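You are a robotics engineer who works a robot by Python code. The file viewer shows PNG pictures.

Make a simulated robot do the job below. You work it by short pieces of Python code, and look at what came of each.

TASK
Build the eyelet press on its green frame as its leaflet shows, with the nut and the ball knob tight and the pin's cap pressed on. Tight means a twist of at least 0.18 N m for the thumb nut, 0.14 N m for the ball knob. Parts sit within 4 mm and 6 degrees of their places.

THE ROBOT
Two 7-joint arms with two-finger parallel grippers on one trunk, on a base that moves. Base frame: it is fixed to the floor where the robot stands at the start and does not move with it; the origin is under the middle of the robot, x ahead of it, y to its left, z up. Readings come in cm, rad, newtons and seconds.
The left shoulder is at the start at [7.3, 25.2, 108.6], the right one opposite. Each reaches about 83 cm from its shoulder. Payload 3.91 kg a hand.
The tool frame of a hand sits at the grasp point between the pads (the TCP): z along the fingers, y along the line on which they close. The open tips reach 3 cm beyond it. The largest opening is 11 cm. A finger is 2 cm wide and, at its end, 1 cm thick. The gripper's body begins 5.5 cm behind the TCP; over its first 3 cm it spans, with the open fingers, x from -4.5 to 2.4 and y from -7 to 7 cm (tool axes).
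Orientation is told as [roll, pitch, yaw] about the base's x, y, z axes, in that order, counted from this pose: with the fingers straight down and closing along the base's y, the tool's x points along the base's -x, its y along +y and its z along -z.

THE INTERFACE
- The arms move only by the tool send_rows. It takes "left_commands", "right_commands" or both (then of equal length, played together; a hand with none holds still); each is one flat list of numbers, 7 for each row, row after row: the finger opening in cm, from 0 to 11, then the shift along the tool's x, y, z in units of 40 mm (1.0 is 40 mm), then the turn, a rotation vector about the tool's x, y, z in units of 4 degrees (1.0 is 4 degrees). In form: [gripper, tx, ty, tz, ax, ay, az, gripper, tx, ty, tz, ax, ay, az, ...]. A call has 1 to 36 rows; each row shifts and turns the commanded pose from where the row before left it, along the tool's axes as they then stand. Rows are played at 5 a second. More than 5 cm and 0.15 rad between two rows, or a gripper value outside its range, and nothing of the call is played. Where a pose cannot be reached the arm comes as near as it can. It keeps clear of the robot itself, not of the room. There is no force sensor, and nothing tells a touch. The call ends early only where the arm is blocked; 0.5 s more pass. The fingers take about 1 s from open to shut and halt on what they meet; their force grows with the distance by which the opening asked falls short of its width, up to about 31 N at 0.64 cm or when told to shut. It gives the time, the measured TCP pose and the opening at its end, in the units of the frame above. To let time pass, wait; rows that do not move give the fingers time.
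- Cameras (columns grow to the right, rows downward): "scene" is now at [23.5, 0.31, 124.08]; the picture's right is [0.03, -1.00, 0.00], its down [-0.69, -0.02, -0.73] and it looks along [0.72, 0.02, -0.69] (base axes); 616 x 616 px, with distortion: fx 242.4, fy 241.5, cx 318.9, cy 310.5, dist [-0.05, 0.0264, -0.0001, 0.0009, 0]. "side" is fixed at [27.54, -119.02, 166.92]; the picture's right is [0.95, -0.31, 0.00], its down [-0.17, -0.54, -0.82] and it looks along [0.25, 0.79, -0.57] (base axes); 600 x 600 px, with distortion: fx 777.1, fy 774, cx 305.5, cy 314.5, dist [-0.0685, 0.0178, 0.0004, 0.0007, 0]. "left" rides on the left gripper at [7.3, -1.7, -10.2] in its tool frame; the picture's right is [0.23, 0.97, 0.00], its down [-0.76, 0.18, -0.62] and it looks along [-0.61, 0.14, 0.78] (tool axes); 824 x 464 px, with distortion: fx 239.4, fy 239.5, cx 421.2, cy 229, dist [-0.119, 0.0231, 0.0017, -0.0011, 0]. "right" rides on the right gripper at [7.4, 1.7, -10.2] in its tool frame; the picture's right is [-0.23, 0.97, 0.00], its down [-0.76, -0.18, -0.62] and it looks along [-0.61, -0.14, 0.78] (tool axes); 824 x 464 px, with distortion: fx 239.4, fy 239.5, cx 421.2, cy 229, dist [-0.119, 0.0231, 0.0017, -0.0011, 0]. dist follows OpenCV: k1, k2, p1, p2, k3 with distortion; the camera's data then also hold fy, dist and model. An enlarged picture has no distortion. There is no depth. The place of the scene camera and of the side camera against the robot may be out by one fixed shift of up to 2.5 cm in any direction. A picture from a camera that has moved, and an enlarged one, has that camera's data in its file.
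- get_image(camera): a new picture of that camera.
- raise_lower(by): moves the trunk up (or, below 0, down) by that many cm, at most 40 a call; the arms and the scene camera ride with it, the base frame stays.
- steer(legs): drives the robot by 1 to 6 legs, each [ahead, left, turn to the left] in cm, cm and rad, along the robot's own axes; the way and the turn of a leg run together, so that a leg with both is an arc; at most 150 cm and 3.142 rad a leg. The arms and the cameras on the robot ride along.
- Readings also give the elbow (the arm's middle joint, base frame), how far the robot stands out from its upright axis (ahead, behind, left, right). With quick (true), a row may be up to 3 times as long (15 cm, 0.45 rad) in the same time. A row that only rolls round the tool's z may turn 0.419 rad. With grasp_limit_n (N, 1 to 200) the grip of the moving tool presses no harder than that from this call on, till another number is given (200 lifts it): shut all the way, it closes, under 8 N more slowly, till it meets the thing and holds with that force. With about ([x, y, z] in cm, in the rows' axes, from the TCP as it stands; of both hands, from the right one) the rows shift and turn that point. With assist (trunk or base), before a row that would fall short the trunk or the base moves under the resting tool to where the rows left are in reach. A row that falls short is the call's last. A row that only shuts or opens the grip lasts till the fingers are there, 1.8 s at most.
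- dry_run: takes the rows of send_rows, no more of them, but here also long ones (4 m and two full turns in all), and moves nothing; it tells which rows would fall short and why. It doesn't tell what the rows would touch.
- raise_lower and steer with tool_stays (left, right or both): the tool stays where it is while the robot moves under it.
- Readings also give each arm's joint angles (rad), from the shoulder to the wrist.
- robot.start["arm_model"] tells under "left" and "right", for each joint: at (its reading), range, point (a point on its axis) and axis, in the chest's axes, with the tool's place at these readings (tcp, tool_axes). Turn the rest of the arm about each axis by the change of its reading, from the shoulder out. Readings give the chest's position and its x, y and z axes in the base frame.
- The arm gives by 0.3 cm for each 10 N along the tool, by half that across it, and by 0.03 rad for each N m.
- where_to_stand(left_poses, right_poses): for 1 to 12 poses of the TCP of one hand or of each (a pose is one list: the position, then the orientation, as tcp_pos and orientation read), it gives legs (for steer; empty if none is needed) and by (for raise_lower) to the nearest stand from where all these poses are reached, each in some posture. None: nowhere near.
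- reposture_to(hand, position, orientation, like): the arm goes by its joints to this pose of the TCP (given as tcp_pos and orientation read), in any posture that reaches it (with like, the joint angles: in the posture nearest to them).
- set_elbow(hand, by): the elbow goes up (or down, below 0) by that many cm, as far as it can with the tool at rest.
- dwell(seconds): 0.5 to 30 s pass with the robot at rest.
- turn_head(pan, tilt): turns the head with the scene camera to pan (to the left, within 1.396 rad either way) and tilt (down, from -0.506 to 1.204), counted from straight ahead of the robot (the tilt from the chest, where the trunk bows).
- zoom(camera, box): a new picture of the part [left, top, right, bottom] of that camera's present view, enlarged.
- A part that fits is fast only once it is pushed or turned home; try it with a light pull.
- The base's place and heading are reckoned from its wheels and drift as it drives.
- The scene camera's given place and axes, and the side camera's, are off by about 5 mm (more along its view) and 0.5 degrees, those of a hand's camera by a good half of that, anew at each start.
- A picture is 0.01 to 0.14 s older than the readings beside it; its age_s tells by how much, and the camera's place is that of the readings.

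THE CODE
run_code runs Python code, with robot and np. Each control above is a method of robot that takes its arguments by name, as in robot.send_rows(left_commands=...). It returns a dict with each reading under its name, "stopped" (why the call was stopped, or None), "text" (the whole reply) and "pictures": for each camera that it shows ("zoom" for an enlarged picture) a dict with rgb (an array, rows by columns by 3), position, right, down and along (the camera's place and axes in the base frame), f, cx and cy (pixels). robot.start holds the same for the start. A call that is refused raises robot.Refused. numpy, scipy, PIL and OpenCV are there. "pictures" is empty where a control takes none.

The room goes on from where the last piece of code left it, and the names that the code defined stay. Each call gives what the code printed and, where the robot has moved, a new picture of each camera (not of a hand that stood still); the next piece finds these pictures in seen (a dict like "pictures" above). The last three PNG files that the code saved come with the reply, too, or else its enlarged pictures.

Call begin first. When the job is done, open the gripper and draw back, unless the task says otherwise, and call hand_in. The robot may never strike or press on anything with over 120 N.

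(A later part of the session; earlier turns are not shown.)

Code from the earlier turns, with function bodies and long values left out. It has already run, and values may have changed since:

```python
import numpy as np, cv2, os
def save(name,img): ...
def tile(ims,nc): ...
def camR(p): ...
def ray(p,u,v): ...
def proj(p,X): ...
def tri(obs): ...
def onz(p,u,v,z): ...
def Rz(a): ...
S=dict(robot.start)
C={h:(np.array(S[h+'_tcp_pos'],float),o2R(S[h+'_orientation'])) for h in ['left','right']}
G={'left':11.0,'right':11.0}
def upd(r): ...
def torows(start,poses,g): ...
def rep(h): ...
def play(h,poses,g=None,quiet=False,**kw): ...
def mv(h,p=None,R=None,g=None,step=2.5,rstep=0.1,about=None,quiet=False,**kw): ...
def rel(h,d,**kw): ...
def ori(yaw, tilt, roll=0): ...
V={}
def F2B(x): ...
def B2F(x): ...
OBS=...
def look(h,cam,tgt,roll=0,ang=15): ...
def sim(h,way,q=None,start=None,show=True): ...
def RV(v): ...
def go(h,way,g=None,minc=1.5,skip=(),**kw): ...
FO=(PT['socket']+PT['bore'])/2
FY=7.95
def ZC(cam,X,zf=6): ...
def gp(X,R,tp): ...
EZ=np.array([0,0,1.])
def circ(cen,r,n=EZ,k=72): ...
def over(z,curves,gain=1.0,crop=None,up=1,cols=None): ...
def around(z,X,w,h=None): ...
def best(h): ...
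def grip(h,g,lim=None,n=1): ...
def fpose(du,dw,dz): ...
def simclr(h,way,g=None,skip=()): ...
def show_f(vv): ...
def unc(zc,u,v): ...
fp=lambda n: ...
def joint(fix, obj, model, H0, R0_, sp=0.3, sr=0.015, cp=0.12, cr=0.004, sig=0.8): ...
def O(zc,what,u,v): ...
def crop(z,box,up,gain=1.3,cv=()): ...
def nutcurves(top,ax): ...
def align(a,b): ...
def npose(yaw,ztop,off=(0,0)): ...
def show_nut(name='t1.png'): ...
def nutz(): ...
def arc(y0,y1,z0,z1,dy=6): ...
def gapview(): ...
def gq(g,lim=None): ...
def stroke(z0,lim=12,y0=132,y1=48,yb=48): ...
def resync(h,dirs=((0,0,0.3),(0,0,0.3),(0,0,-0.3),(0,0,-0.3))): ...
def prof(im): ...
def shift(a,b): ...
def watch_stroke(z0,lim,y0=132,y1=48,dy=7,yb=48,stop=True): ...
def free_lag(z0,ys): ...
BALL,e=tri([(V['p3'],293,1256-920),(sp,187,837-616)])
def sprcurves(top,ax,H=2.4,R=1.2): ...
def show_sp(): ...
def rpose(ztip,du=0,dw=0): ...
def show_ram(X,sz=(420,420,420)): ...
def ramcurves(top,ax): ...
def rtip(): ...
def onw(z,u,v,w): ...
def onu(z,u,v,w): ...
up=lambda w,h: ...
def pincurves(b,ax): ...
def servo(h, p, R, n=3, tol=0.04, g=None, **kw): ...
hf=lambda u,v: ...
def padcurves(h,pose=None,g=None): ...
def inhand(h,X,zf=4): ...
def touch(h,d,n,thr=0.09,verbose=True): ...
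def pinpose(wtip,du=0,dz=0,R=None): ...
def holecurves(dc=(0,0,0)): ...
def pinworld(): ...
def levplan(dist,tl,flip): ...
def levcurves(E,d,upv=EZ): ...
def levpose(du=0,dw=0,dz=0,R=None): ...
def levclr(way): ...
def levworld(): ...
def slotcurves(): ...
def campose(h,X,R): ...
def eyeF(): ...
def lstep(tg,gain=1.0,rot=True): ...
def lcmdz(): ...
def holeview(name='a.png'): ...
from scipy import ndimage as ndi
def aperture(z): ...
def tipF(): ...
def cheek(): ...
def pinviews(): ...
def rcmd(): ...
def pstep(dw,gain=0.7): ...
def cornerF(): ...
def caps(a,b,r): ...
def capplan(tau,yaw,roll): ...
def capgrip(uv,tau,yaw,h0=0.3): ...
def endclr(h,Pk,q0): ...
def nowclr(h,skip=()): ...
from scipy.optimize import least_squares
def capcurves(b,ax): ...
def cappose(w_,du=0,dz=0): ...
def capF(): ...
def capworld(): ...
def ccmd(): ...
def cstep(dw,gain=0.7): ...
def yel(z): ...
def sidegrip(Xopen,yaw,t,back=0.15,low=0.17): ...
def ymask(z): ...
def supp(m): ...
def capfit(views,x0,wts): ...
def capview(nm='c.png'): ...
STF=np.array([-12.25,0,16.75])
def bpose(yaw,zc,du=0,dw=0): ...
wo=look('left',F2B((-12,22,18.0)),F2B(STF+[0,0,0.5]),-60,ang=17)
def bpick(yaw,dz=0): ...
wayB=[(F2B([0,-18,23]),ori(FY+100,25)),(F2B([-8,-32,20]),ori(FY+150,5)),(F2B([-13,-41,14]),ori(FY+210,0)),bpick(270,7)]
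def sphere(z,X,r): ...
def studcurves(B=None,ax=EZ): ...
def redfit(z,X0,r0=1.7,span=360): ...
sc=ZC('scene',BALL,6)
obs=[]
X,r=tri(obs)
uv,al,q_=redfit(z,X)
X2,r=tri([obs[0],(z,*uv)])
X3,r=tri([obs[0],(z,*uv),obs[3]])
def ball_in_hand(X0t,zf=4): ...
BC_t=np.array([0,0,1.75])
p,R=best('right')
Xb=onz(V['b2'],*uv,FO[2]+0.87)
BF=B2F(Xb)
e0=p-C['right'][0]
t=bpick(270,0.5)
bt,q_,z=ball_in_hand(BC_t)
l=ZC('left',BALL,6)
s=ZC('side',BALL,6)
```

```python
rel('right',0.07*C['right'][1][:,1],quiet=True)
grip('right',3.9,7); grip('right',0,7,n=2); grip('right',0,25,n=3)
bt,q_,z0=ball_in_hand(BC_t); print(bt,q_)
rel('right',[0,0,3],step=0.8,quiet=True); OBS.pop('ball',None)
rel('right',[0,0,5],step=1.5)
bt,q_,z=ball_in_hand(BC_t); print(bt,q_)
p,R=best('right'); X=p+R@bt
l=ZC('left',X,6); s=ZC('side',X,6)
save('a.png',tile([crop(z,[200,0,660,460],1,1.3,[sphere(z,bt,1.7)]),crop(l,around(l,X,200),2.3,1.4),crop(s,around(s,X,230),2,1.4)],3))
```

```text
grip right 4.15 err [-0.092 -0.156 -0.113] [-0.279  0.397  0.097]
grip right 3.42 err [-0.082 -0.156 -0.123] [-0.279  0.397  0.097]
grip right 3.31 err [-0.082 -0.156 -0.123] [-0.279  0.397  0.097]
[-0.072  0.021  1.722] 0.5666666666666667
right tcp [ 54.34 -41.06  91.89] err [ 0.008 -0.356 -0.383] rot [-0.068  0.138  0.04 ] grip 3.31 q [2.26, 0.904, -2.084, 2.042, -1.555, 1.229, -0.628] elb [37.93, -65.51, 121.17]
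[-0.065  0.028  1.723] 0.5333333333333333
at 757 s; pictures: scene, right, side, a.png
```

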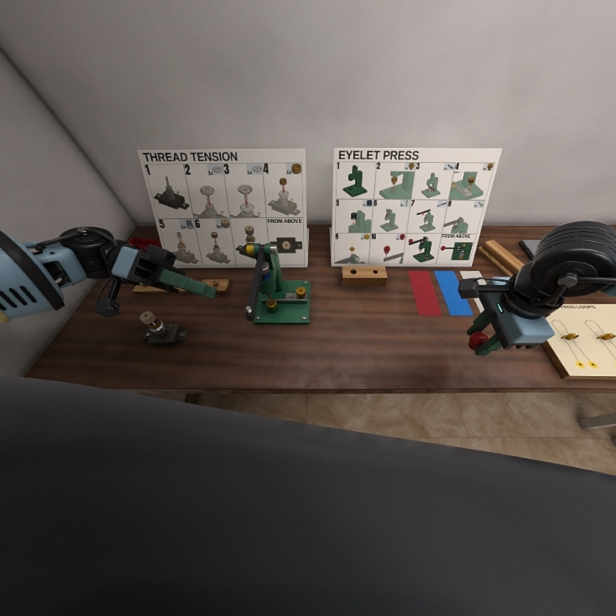

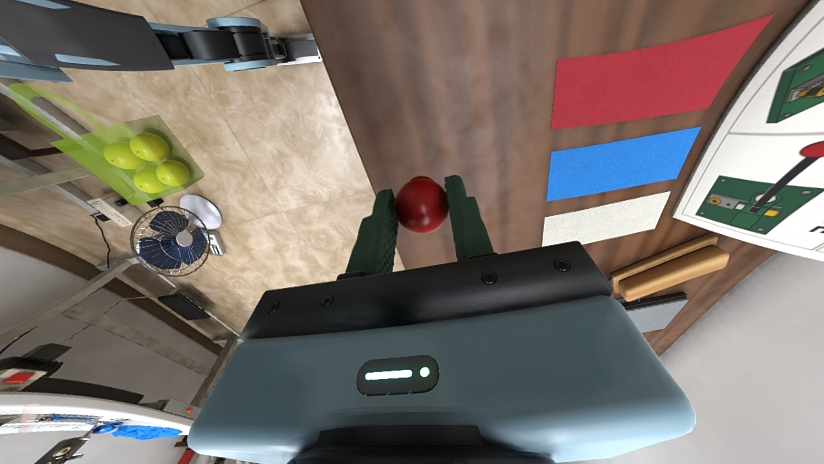

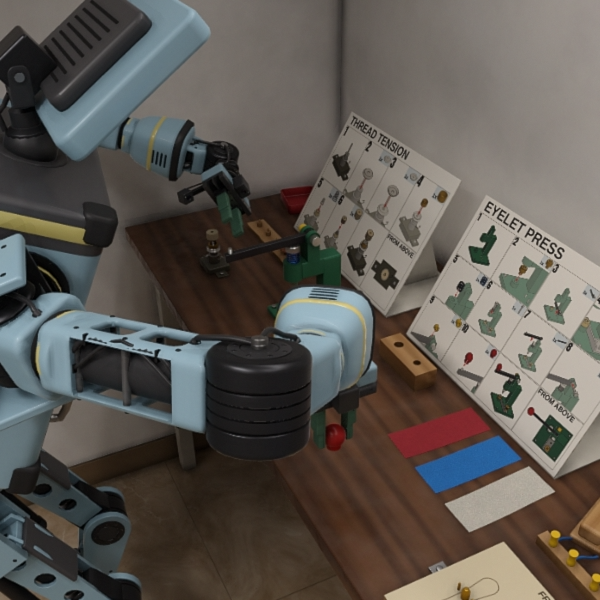

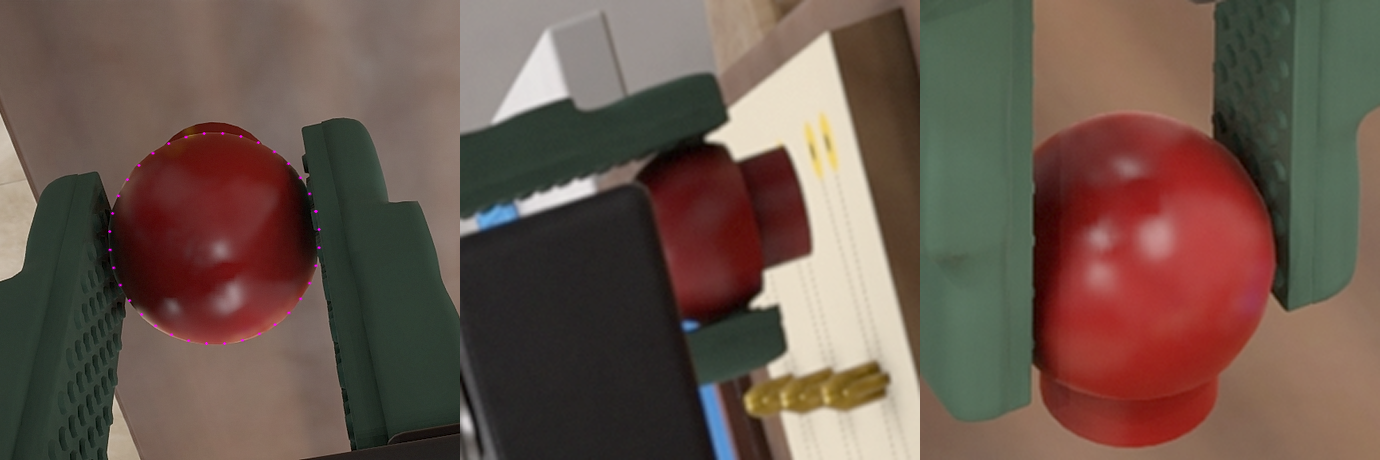

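```python
import inspect
print(rep('right') if True else '')
```

```text
right tcp [ 54.34 -41.06  91.89] err [ 0.008 -0.356 -0.383] rot [-0.068  0.138  0.04 ] grip 3.31 q [2.26, 0.904, -2.084, 2.042, -1.555, 1.229, -0.628] elb [37.93, -65.51, 121.17]
None
at 757 s; pictures: none, as the robot has not moved
```

```python
R270=ori(FY+270,0)
p0=C['right'][0]
way=[(p0+[0,0,10],R270),(F2B([-10,-22,27]),R270),bpose(270,25)]
print([ (np.round(p,2)) for p,R in way])
print(simclr('right',way,0,()))
def drytxt(h,way,g=None):
    return robot.dry_run(**{h+'_commands':[float(x) for row in torows(C[h],[(np.array(p,float),R) for p,R in way],G[h] if g is None else g) for x in row]})['text']
print(drytxt('right',way))
w2=way+[bpose(y,25) for y in (310,350,400)]+[bpose(400,20)]+[bpose(y,19.5) for y in (350,300,250,200,150,100)]
print(drytxt('right',w2))
```

```text
[array([ 54.33, -40.7 , 102.27]), array([ 54.97, -20.09, 108.38]), array([ 49.69,   1.39, 108.13])]
([(6.1, 'finger', 'stud'), (6.76, 'otherhand', "('finger', 'finger')"), (6.83, 'finger', 'lever'), (10.51, 'finger', 'table')], 0.0, array([ 2.44, -0.28, -1.73,  1.28, -1.07,  1.44, -0.23]))
right hand would fall short: row 3 (row 3: the arm would meet the robot's body; short by 1.1 cm and 0.0 rad; the last pose is in reach with the trunk moved by 5.0 cm; with assist the robot looks for a place from which the rows are in reach)
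right hand would fall short: row 3, 4, 5, 6 (row 3: the arm would meet the robot's body; short by 1.1 cm and 0.0 rad; another posture of the arm reaches the last pose; with assist the robot looks for a place from which the rows are in reach)
at 757 s; pictures: scene, side
```

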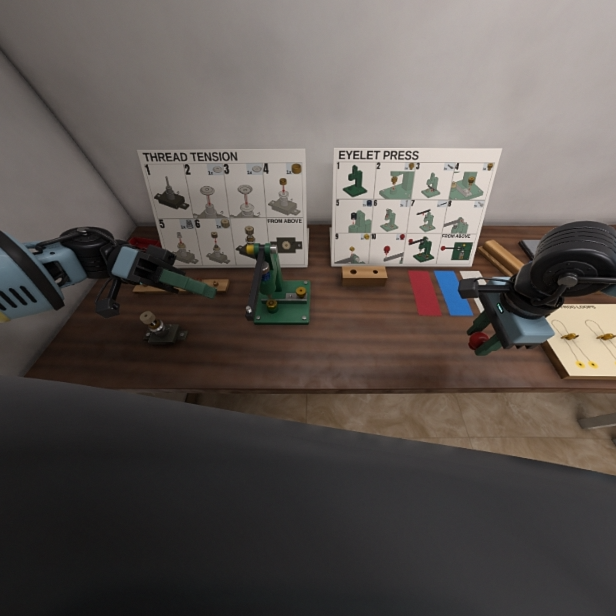

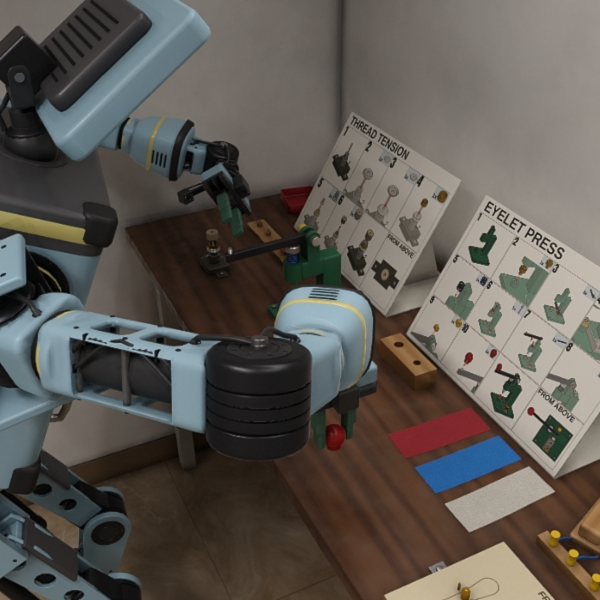

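```python
def rpy_of(R):
    return None
print({k:v for k,v in S.items() if k not in ('pictures','text','arm_model')})
for zc in (24,22,20,19):
    for yw in (400,330,270,180,100):
        w_=[(p0+[0,0,10],R270),(F2B([-10,-22,25]),R270),bpose((270+yw)/2,zc),bpose(yw,zc)]
        print(zc,yw,drytxt('right',w_).split('\n')[0][:200])
```

```text
{'stopped': None, 'clock': 756.7, 'left_tcp_pos': [52.49, 11.94, 99.31], 'left_orientation': [-1.365, -0.489, -0.224], 'left_grip_width': 2.97, 'left_joint angles': [1.513, 1.304, -1.41, 1.747, -0.272, 1.197, 2.423], 'left_elbow': [27.34, 40.95, 111.46], 'right_tcp_pos': [54.34, -41.06, 91.89], 'right_orientation': [0.002, 0.001, -1.428], 'right_grip_width': 3.31, 'right_joint angles': [2.26, 0.904, -2.084, 2.042, -1.555, 1.229, -0.628], 'right_elbow': [37.93, -65.51, 121.17], 'trunk travel left (down, up)': [-42.0, 9.4], 'robot x, y, heading': [10.55, -15.45, -0.007], 'stands out': [49.8, 28.0, 63.1, 57.3], 'chest position': [14.42, -15.39, 117.26], 'chest axes': [[0.9136, -0.0071, -0.4065], [0.0077, 1.0, -0.0001], [0.4065, -0.0031, 0.9137]], 'head pan, tilt': [0.15, 0.951], "right joints allow a turn about the tool's z of": [3.665, -2.269], "left joints allow a turn about the tool's z of": [6.109, -0.524]}
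24 400 right hand would fall short: row 3, 4 (row 3: the arm would meet the robot's body; short by 1.8 cm and 0.087 rad; the last pose is in reach with the trunk moved by 5.0 cm; with assist the robot looks 
24 330 right hand would fall short: row 3, 4 (row 3: the arm would meet the robot's body; short by 2.0 cm and 0.052 rad; the last pose is in reach with the trunk moved by 5.0 cm; with assist the robot looks 
24 270 right hand would fall short: row 3, 4 (row 3: the arm would meet the robot's body; short by 1.1 cm and 0.0 rad; the last pose is in reach with the trunk moved by 5.0 cm; with assist the robot looks fo
24 180 right hand would fall short: row 3, 4 (row 3: the arm would meet the robot's body; short by 1.3 cm and 0.052 rad; the last pose is in reach with the trunk moved by 5.0 cm; with assist the robot looks 
24 100 right hand would fall short: row 3, 4 (row 3: the arm would meet the robot's body; short by 0.7 cm and 0.052 rad; the last pose is in reach with the trunk moved by 5.0 cm; with assist the robot looks 
22 400 every row is in reach
22 330 every row is in reach
22 270 every row is in reach
22 180 right hand would fall short: row 3 (row 3: the arm would meet the robot's body; short by 1.0 cm and 0.035 rad; another posture of the arm reaches the last pose; with assist the robot looks for a place
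22 100 every row is in reach
20 400 every row is in reach
20 330 every row is in reach
20 270 every row is in reach
20 180 every row is in reach
20 100 every row is in reach
19 400 every row is in reach
19 330 every row is in reach
19 270 every row is in reach
19 180 every row is in reach
19 100 every row is in reach
at 757 s; pictures: scene, side
```

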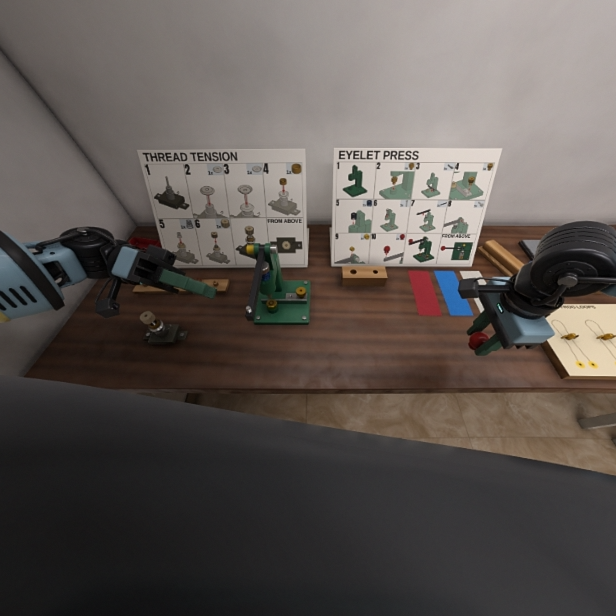

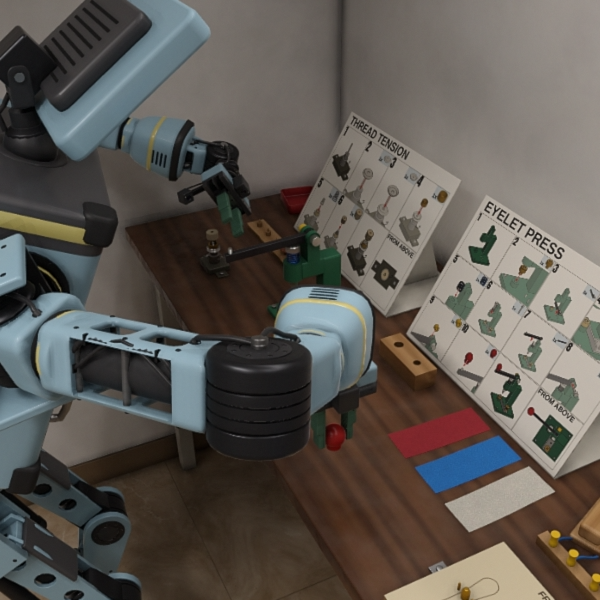

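```python
r=upd(robot.raise_lower(by=7,tool_stays='both')); print(r['text'])
for h in ('left','right'): rep(h)
```

```text
clock: 758.5
left_tcp_pos: [52.54, 12.02, 99.3]
left_orientation: [-1.366, -0.488, -0.225]
left_grip_width: 2.97
left_joint angles: [1.288, 1.122, -1.532, 1.473, -0.244, 1.253, 2.253]
left_elbow: [28.12, 38.57, 116.02]
right_tcp_pos: [54.3, -41.06, 91.85]
right_orientation: [0.002, 0.001, -1.428]
right_grip_width: 3.31
right_joint angles: [1.937, 0.773, -2.185, 1.833, -1.595, 1.051, -0.689]
right_elbow: [38.04, -62.06, 126.14]
trunk travel left (down, up): [-49.6, 1.9]
robot x, y, heading: [10.55, -15.45, -0.007]
stands out: [49.8, 28.0, 60.2, 54.6]
chest position: [10.73, -15.25, 124.52]
chest axes: [[0.9769, -0.0075, -0.2137], [0.0077, 1.0, 0.0], [0.2137, -0.0016, 0.9769]]
head pan, tilt: [0.15, 0.951]
left tcp [52.54 12.02 99.3 ] err [-0.17   0.172 -0.203] rot [ 0.046 -0.074  0.272] grip 2.97 q [1.288, 1.122, -1.532, 1.473, -0.244, 1.253, 2.253] elb [28.12, 38.57, 116.02]
right tcp [ 54.3  -41.06  91.85] err [-0.032 -0.356 -0.423] rot [-0.068  0.138  0.04 ] grip 3.31 q [1.937, 0.773, -2.185, 1.833, -1.595, 1.051, -0.689] elb [38.04, -62.06, 126.14]
at 758 s; pictures: scene, side
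```

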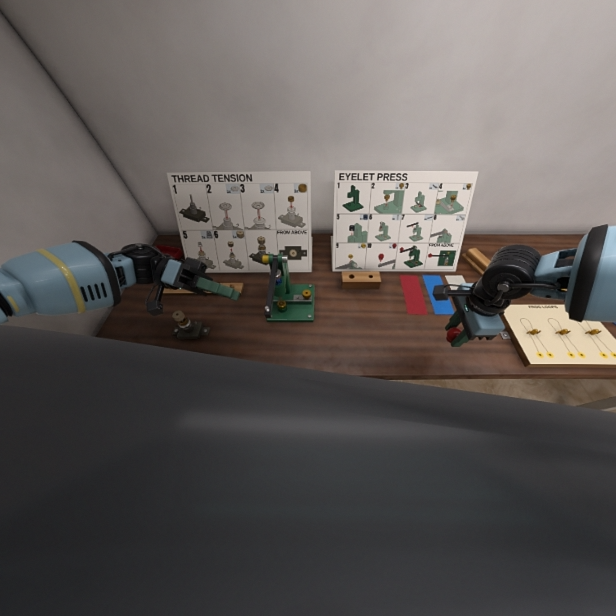

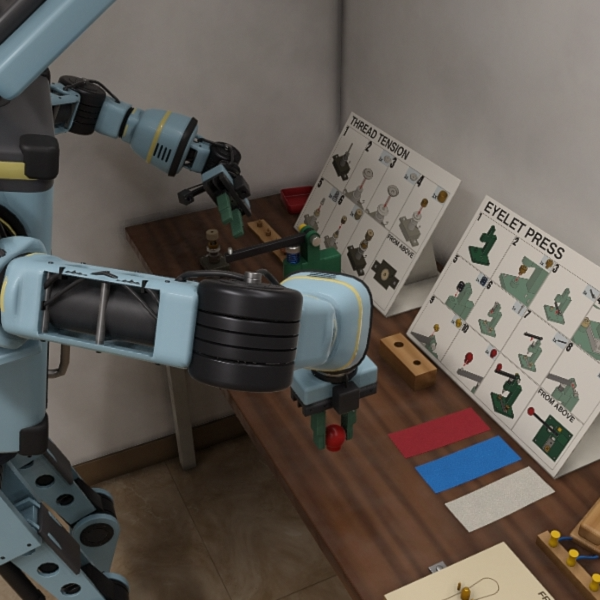

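```python
for zc in (25,22,20,19):
    for yw in (400,270,100):
        w_=[(p0+[0,0,10],R270),(F2B([-10,-22,25]),R270),bpose((270+yw)/2,zc),bpose(yw,zc)]
        print(zc,yw,drytxt('right',w_).split('\n')[0][:200])
way=[(p0+[0,0,10],R270),(F2B([-10,-22,26]),R270),bpose(270,24)]
print(simclr('right',way,0,()))
w2=way+[bpose(y,24) for y in (310,350,400)]+[bpose(400,20)]+[bpose(y,19.5) for y in (350,300,250,200,150,100)]
print(drytxt('right',w2)); sim('right',w2)
```

```text
25 400 every row is in reach
25 270 every row is in reach
25 100 every row is in reach
22 400 every row is in reach
22 270 every row is in reach
22 100 every row is in reach
20 400 every row is in reach
20 270 every row is in reach
20 100 every row is in reach
19 400 every row is in reach
19 270 every row is in reach
19 100 every row is in reach
([(5.14, 'finger', 'stud'), (5.83, 'finger', 'lever'), (6.29, 'otherhand', "('finger', 'finger')"), (10.51, 'finger', 'table')], 0.0, array([ 2.07, -0.3 , -1.84,  1.21, -1.18,  1.34, -0.29]))
every row is in reach
 q [ 2.13  0.83 -2.11  1.91 -1.43  1.24 -0.72] elb [ 36. -63. 131.] worst 0.0
 q [ 2.13  0.3  -1.94  1.68 -1.26  1.29 -0.44] elb [ 44. -48. 134.] worst 0.0
 q [ 2.07 -0.3  -1.84  1.21 -1.18  1.34 -0.29] elb [ 43. -28. 132.] worst 0.0001
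 q [ 2.02 -0.29 -1.79  1.21 -1.25  1.39 -0.97] elb [ 43. -28. 131.] worst 0.0
 q [ 1.99 -0.28 -1.75  1.21 -1.31  1.43 -1.65] elb [ 43. -29. 130.] worst 0.0
 q [ 1.95 -0.28 -1.7   1.21 -1.36  1.47 -2.52] elb [ 43. -29. 129.] worst 0.0001
 q [ 1.88 -0.28 -1.75  1.21 -1.41  1.41 -2.51] elb [ 44. -29. 127.] worst 0.0
 q [ 1.91 -0.29 -1.8   1.21 -1.37  1.37 -1.64] elb [ 43. -28. 127.] worst 0.0001
 q [ 1.94 -0.3  -1.84  1.21 -1.32  1.34 -0.78] elb [ 43. -28. 128.] worst 0.0001
 q [ 1.98 -0.31 -1.89  1.21 -1.25  1.29  0.08] elb [ 43. -28. 129.] worst 0.0
 q [ 2.04 -0.33 -1.96  1.21 -1.16  1.24  0.93] elb [ 42. -27. 131.] worst 0.0
 q [ 2.1  -0.36 -2.04  1.21 -1.05  1.17  1.77] elb [ 42. -26. 132.] worst 0.0
 q [ 2.18 -0.4  -2.14  1.21 -0.9   1.1   2.58] elb [ 41. -25. 134.] worst 0.0
at 758 s; pictures: scene, side
```

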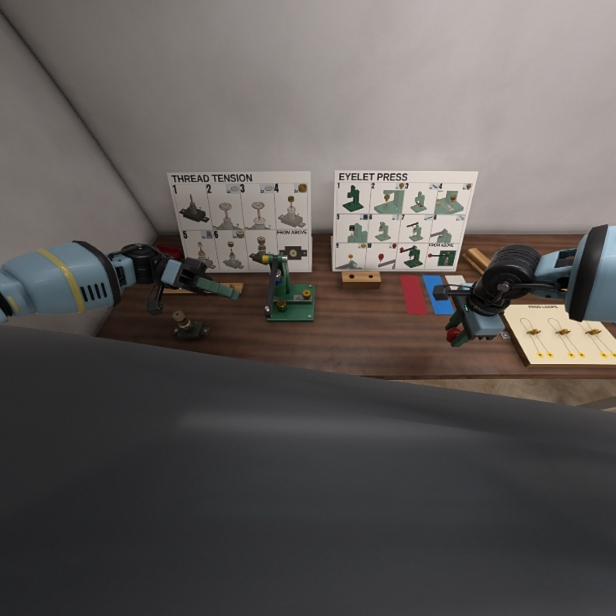

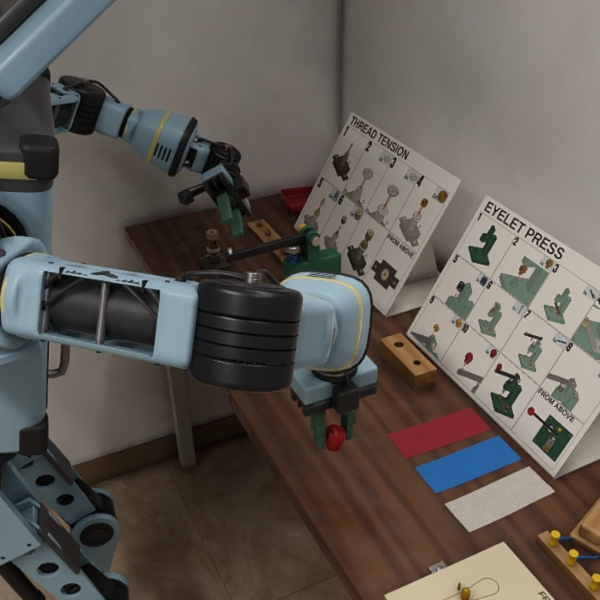

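```python
go('right',way[:2],step=2.5)
go('right',[bpose(270,24)],step=1.5)
print(B2F(best('right')[0]))
```

```text
clear [(10.51, 'finger', 'table'), (19.0, 'body', 'table'), (20.0, 'back', 'table')]
right tcp [ 54.84 -20.26 107.24] err [-0.125 -0.168 -0.14 ] rot [0.025 0.235 0.174] grip 3.31 q [2.107, 0.298, -1.934, 1.681, -1.269, 1.29, -0.44] elb [43.82, -47.69, 133.56]
clear [(5.14, 'finger', 'stud'), (5.83, 'finger', 'lever'), (6.29, 'otherhand', "('finger', 'finger')")]
right tcp [ 49.79   1.16 106.88] err [ 0.096 -0.226 -0.25 ] rot [0.025 0.235 0.174] grip 3.31 q [1.895, -0.271, -1.663, 1.204, -1.414, 1.497, -0.257] elb [43.61, -28.87, 127.89]
[-12.182  -0.198  25.571]
at 766 s; pictures: scene, right, side
```

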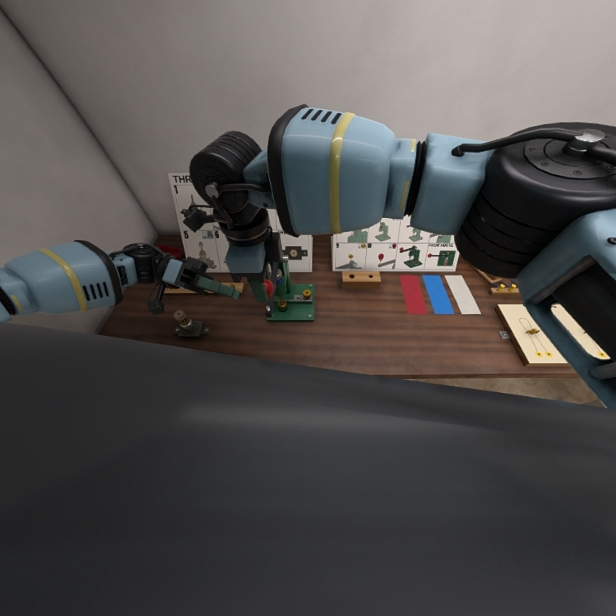

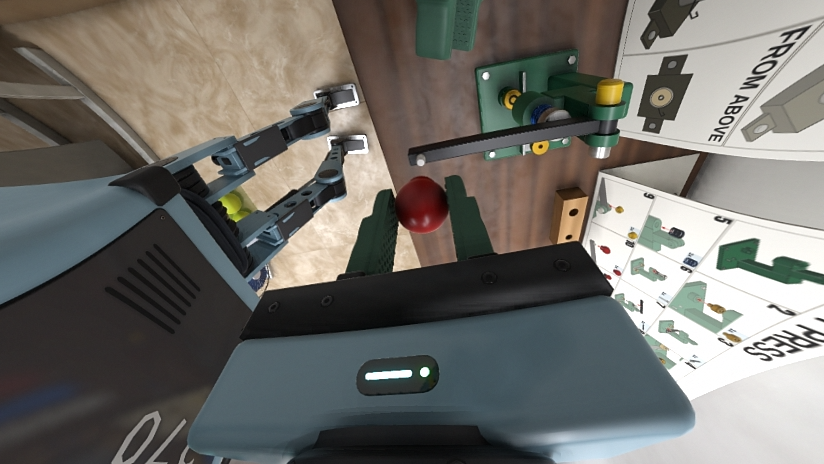

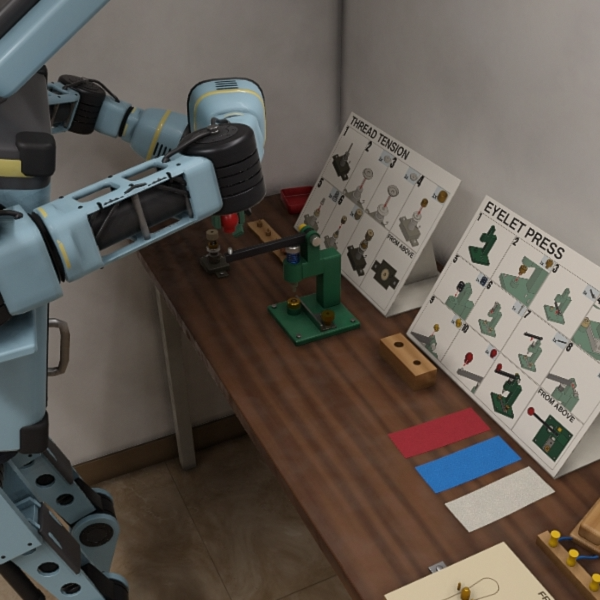

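```python
ims=[];SV={}
for yw in (270,315,360,400):
    if yw!=270: go('right',[bpose(yw,24)],rstep=0.12)
    z=ZC('right',F2B(STF)+[0,0,0.5],6); SV[yw]=z
    ims.append(crop(z,around(z,F2B(STF)+[0,0,0.5],260),2,1.6,studcurves()))
save(np.hstack(ims[:2]),'a.png') if False else None
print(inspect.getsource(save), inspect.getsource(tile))
```

```text
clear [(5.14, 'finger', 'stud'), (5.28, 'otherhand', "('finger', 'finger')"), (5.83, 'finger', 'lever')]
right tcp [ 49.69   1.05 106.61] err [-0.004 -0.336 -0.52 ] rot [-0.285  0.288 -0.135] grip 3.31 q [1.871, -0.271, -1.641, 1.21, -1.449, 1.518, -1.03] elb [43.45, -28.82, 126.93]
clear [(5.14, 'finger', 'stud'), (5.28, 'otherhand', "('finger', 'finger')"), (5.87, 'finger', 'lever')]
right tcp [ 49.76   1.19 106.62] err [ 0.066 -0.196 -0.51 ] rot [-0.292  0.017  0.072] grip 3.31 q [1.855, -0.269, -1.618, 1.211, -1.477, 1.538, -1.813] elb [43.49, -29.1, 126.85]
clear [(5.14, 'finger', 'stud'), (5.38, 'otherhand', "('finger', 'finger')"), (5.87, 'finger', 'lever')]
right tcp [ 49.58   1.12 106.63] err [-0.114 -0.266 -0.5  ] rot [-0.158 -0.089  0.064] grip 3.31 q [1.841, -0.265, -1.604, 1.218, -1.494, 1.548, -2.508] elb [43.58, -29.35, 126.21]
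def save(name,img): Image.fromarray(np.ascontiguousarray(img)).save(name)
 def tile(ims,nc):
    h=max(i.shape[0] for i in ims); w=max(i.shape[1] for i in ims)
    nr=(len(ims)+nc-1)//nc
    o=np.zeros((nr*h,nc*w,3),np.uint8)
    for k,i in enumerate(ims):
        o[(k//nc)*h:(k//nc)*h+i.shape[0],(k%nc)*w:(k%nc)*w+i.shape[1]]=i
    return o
at 771 s; pictures: scene, right, side, 2387_zoom.png, 2391_zoom.png, 2395_zoom.png
```

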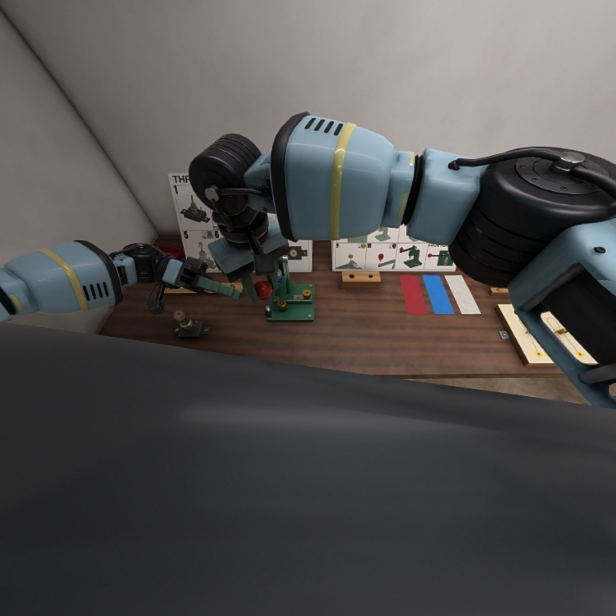

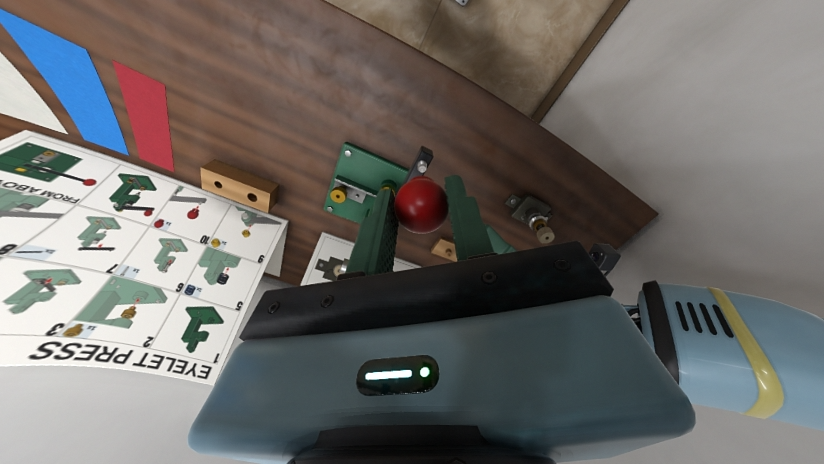

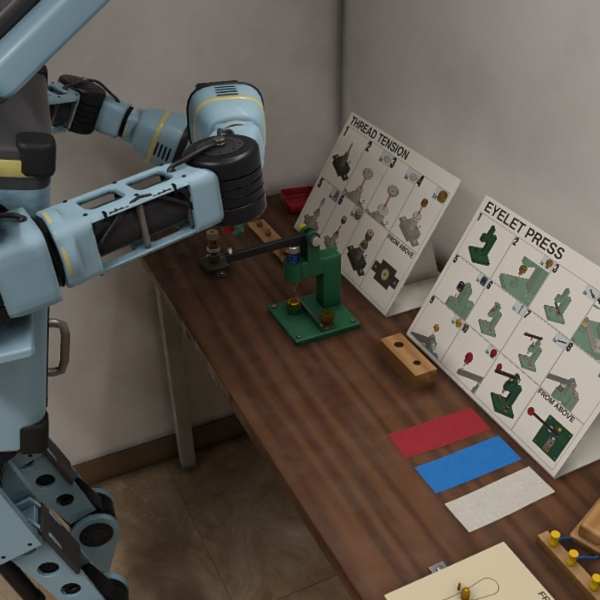

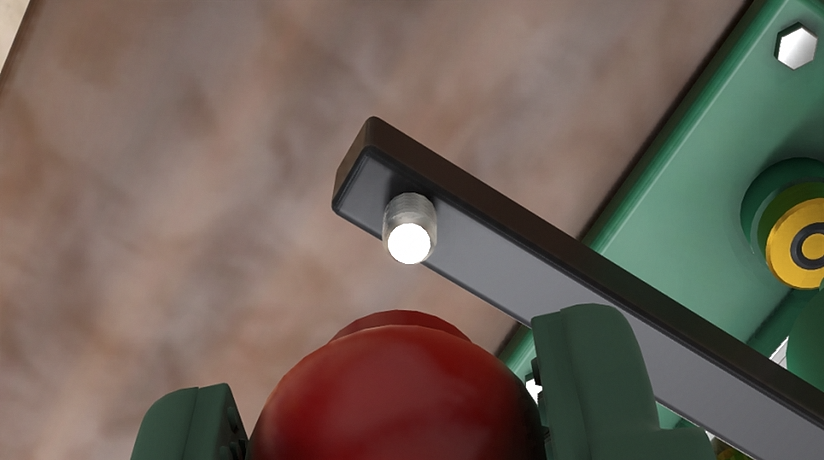

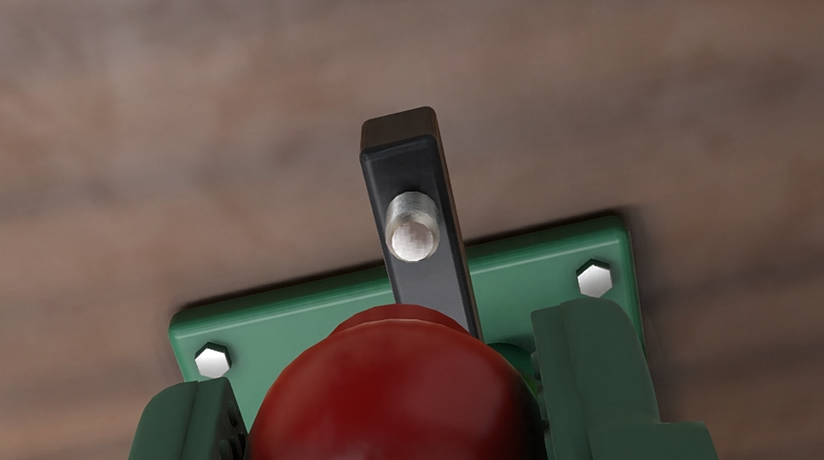

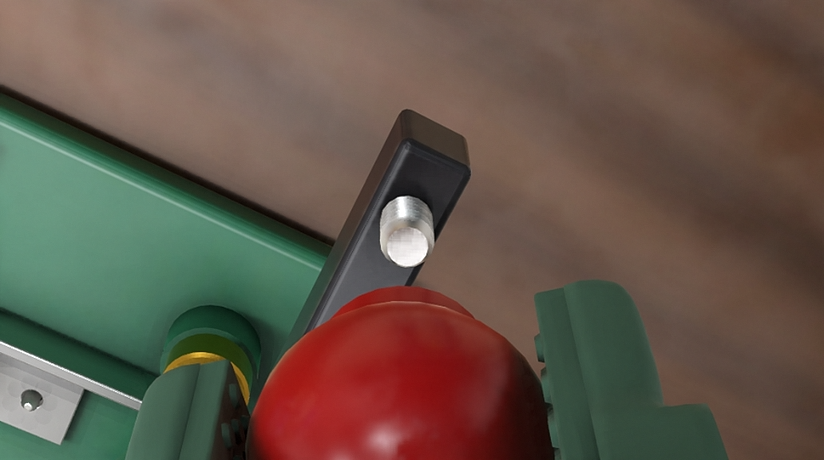

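```python
zl=ZC('left',F2B(STF)+[0,0,3.0],6)
save('a.png',tile(ims,4)[:, :])
save('b.png',over(zl,studcurves()+[sphere(zl,best('right')[0]+best('right')[1]@np.array([-0.065,0.03,1.72]),1.7)],1.3))
for yw,z in SV.items(): print(yw,proj(z,F2B(STF)+[0,0,1.0]))
```

```text
270 [412.083 250.795]
315 [409.965 250.375]
360 [412.556 249.894]
400 [409.993 251.943]
at 771 s; pictures: b.png
```

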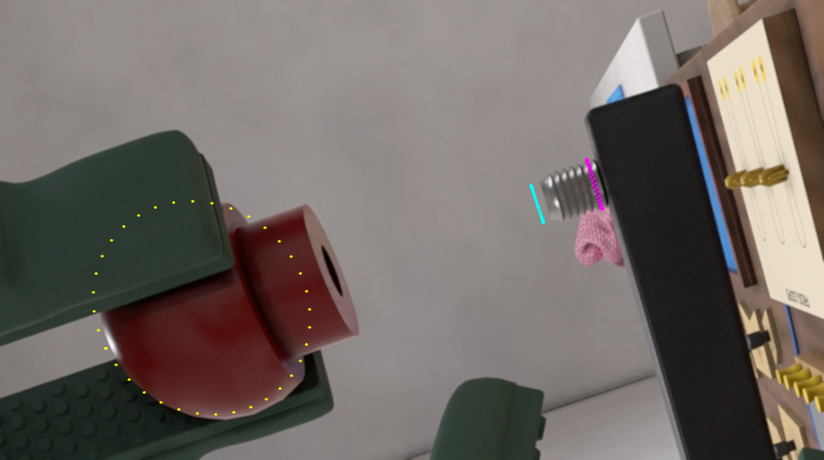

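```python
obs=[(SV[315],409,243),(SV[360],412,241),(SV[400],407,246)]
try:
    print(tri(*obs))
except Exception as e:
    print(e)
for z,u_,v_ in obs: print(B2F(onz(z,u_,v_,F2B([0,0,17.55])[2])))
p,R=bpose(400,21.0); 
mv('right',C['right'][0]+[0,0,-2.3],step=0.8); servo('right',p,R)
zl=ZC('left',F2B(STF)+[0,0,2.0],6); V['ballL1']=zl; pb=best('right'); V['ballL1p']=pb
def neckcurves(pb,off=(-0.065,0.03,1.72),rn=1.05):
    c=pb[0]+pb[1]@np.array(off); ax=pb[1][:,2]
    return [circ(c+2.2*ax,rn,ax),sphere(zl,c,1.7)]
save('b.png',crop(zl,around(zl,F2B(STF)+[0,0,2.0],500,400),3,1.3,studcurves()+neckcurves(pb)))
```

```text
tri() takes 1 positional argument but 3 were given
[-12.275   0.014  17.55 ]
[-12.298   0.004  17.55 ]
[-12.232  -0.039  17.55 ]
right tcp [ 49.56   1.21 104.45] err [-0.134 -0.176 -0.38 ] rot [-0.128  0.115  0.121] grip 3.31 q [1.806, -0.269, -1.635, 1.218, -1.518, 1.517, -2.503] elb [43.86, -29.02, 125.21]
servo right left over [ 0.037  0.036 -0.038] [ 0.097  0.019 -0.054]
at 773 s; pictures: scene, right, side, b.png
```

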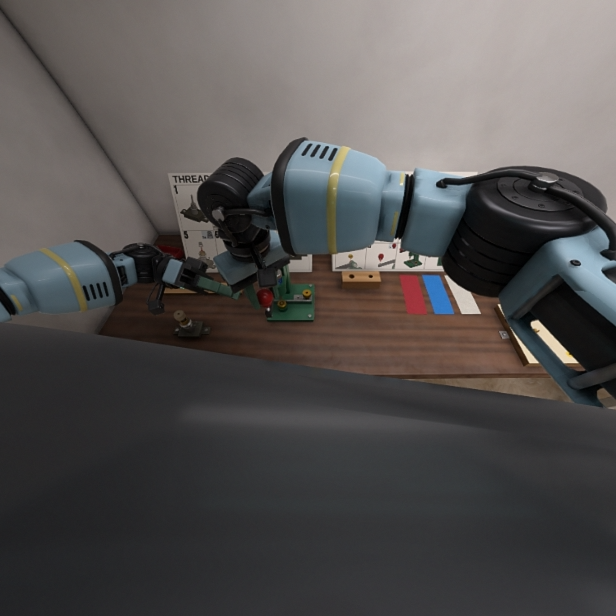

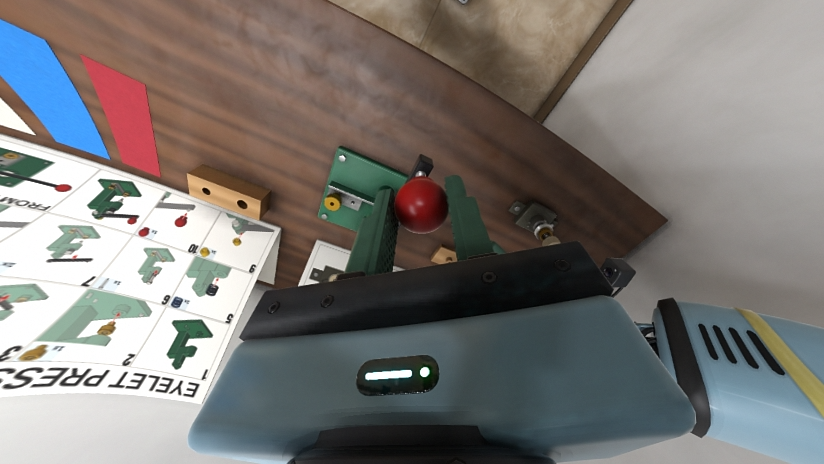

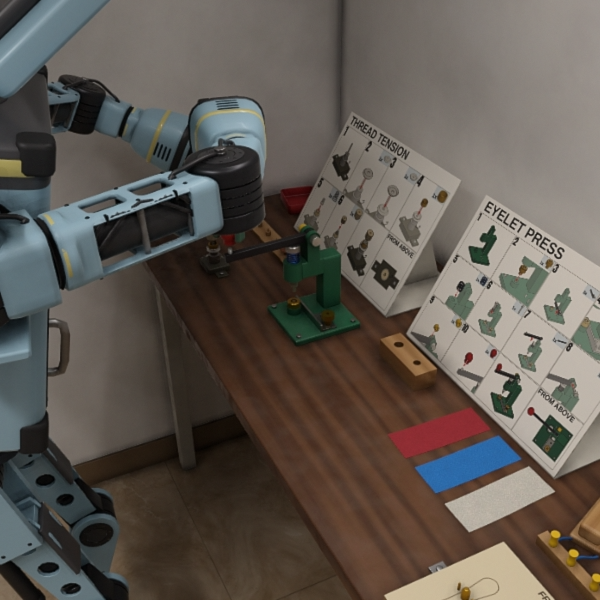

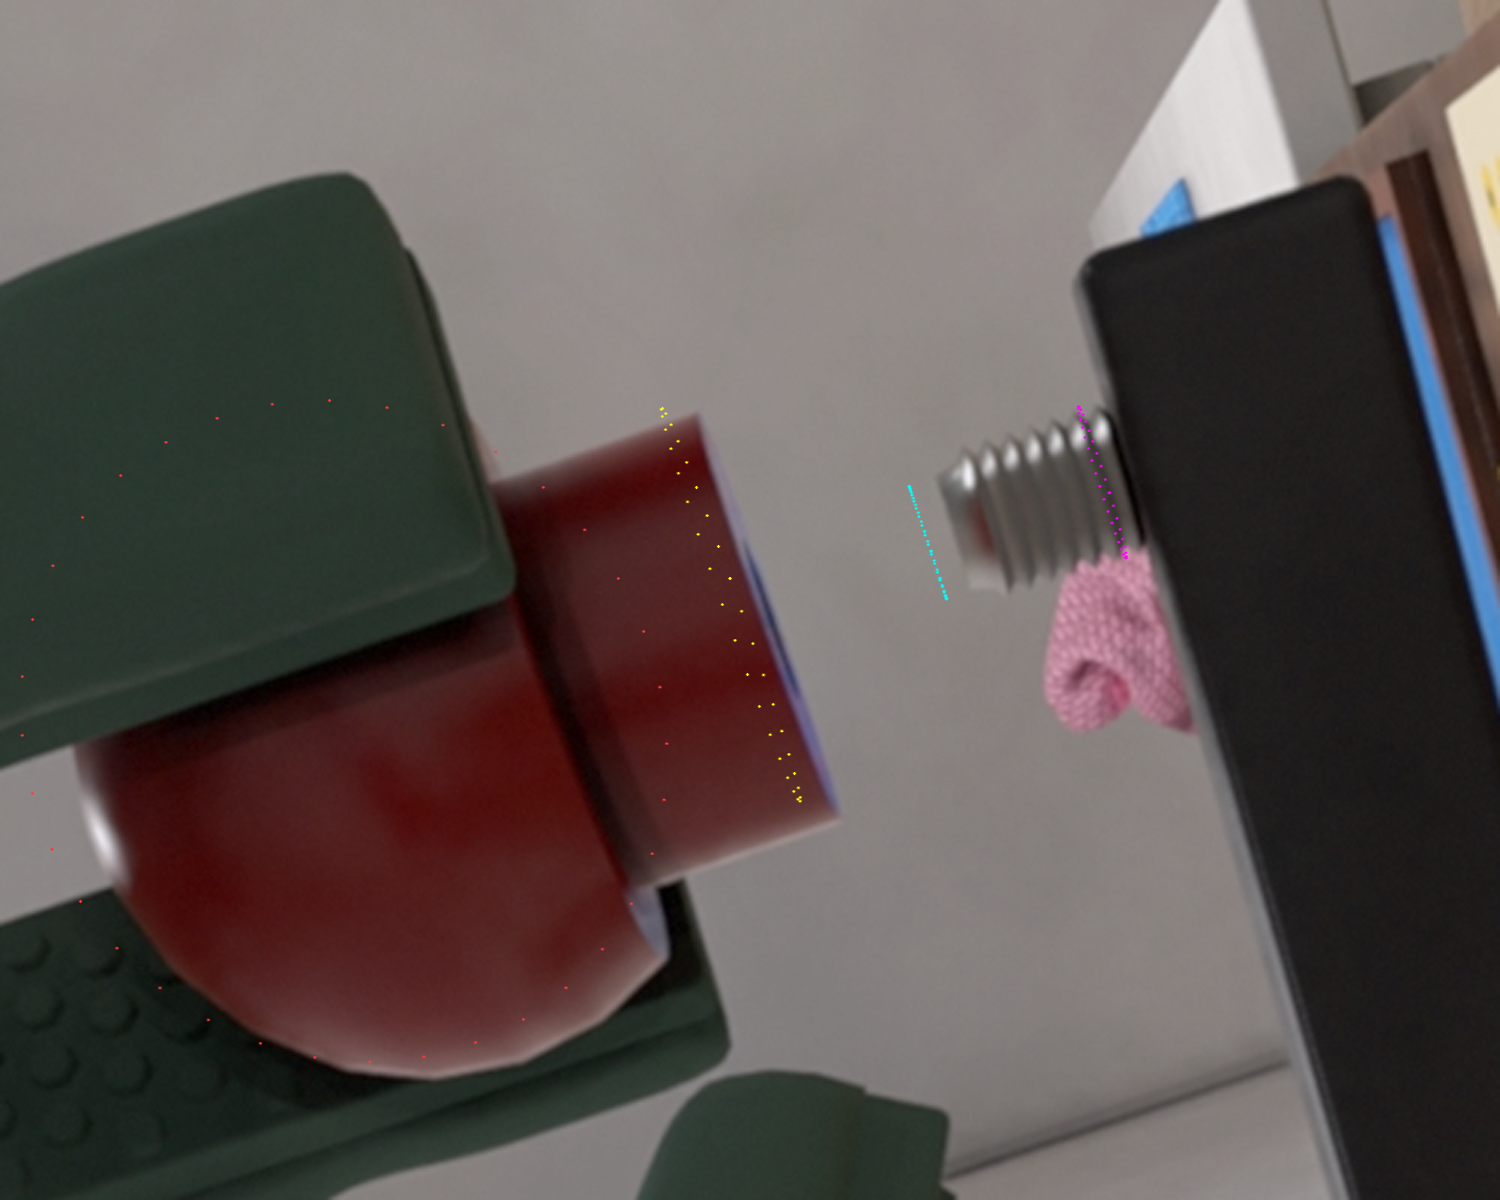

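```python
def redness(z):
    im=cv2.GaussianBlur(z['rgb'].astype(float),(0,0),0.6); return (im[...,0]-0.5*(im[...,1]+im[...,2]))/(im.sum(2)/3+15)
def neckmeas(z,zb):
    # zb: about the height of the neck's bottom (frame z); returns u of the middle, width, z of the bottom
    s_=redness(z); out=[]
    for dz in (0.25,0.45,0.65):
        us=np.linspace(-1.6,1.6,321)+STF[0]
        P=np.array([F2B([u_,0,zb+dz]) for u_ in us]); uv=proj(z,P)
        pr=ndi.map_coordinates(s_,[uv[:,1],uv[:,0]],order=1)
        m=pr>0.17
        i=np.where(m)[0]; out.append((us[i[0]],us[i[-1]]))
    out=np.array(out); uc=out.mean(); zs=np.linspace(zb-0.8,zb+0.6,141); zz=[]
    for du in (-0.8,0.8):
        P=np.array([F2B([uc+du,0,z_]) for z_ in zs]); uv=proj(z,P); pr=ndi.map_coordinates(s_,[uv[:,1],uv[:,0]],order=1)
        i=np.where(pr>0.25)[0]; zz.append(zs[i[0]] if len(i) else np.nan)
    return np.round(out.mean(1),3),np.round(np.diff(out,axis=1).ravel(),2),np.round(zz,2)
res=[];ims=[]
for yw in (400,310,220,130):
    if yw!=400:
        ys=np.arange(yw+90-7.5,yw-0.1,-7.5); d0=C['right'][0]-bpose(yw+90,21)[0] if False else None
        Rc=C['right'][1]; play('right',[(C['right'][0],Rz(-np.radians(15)*k)@Rc if False else RV(EZ*-np.radians(15)*k)@Rc) for k in range(1,7)],quiet=True)
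    zl=ZC('left',F2B(STF)+[0,0,2.0],6); pb=best('right'); c=B2F(pb[0]+pb[1]@BC_t)
    m=neckmeas(zl,18.65); print(yw,np.round(c,3),m,S['right_joint angles']); res.append((yw,c,m,pb)); ims.append(crop(zl,around(zl,F2B(STF)+[0,0,2.0],400,330),2,1.3))
save('b.png',tile(ims,2))
```

```text
400 [-12.291  -0.033  21.038] (array([-12.14 , -12.14 , -12.145]), array([2.18, 2.18, 2.17]), array([18.73, 18.73])) [1.801, -0.274, -1.639, 1.206, -1.522, 1.511, -2.51]
310 [-12.214  -0.016  20.978] (array([-12.115, -12.115, -12.115]), array([2.15, 2.15, 2.13]), array([18.7 , 18.71])) [1.815, -0.278, -1.656, 1.197, -1.497, 1.497, -0.946]
220 [-12.156   0.007  20.973] (array([-12.38 , -12.375, -12.375]), array([2.14, 2.15, 2.15]), array([18.73, 18.74])) [1.848, -0.283, -1.707, 1.19, -1.44, 1.454, 0.616]
130 [-12.252  -0.112  20.91 ] (array([-12.39 , -12.395, -12.395]), array([2.16, 2.15, 2.15]), array([18.67, 18.69])) [1.89, -0.283, -1.759, 1.204, -1.381, 1.405, 2.187]
at 778 s; pictures: scene, right, side, b.png
```

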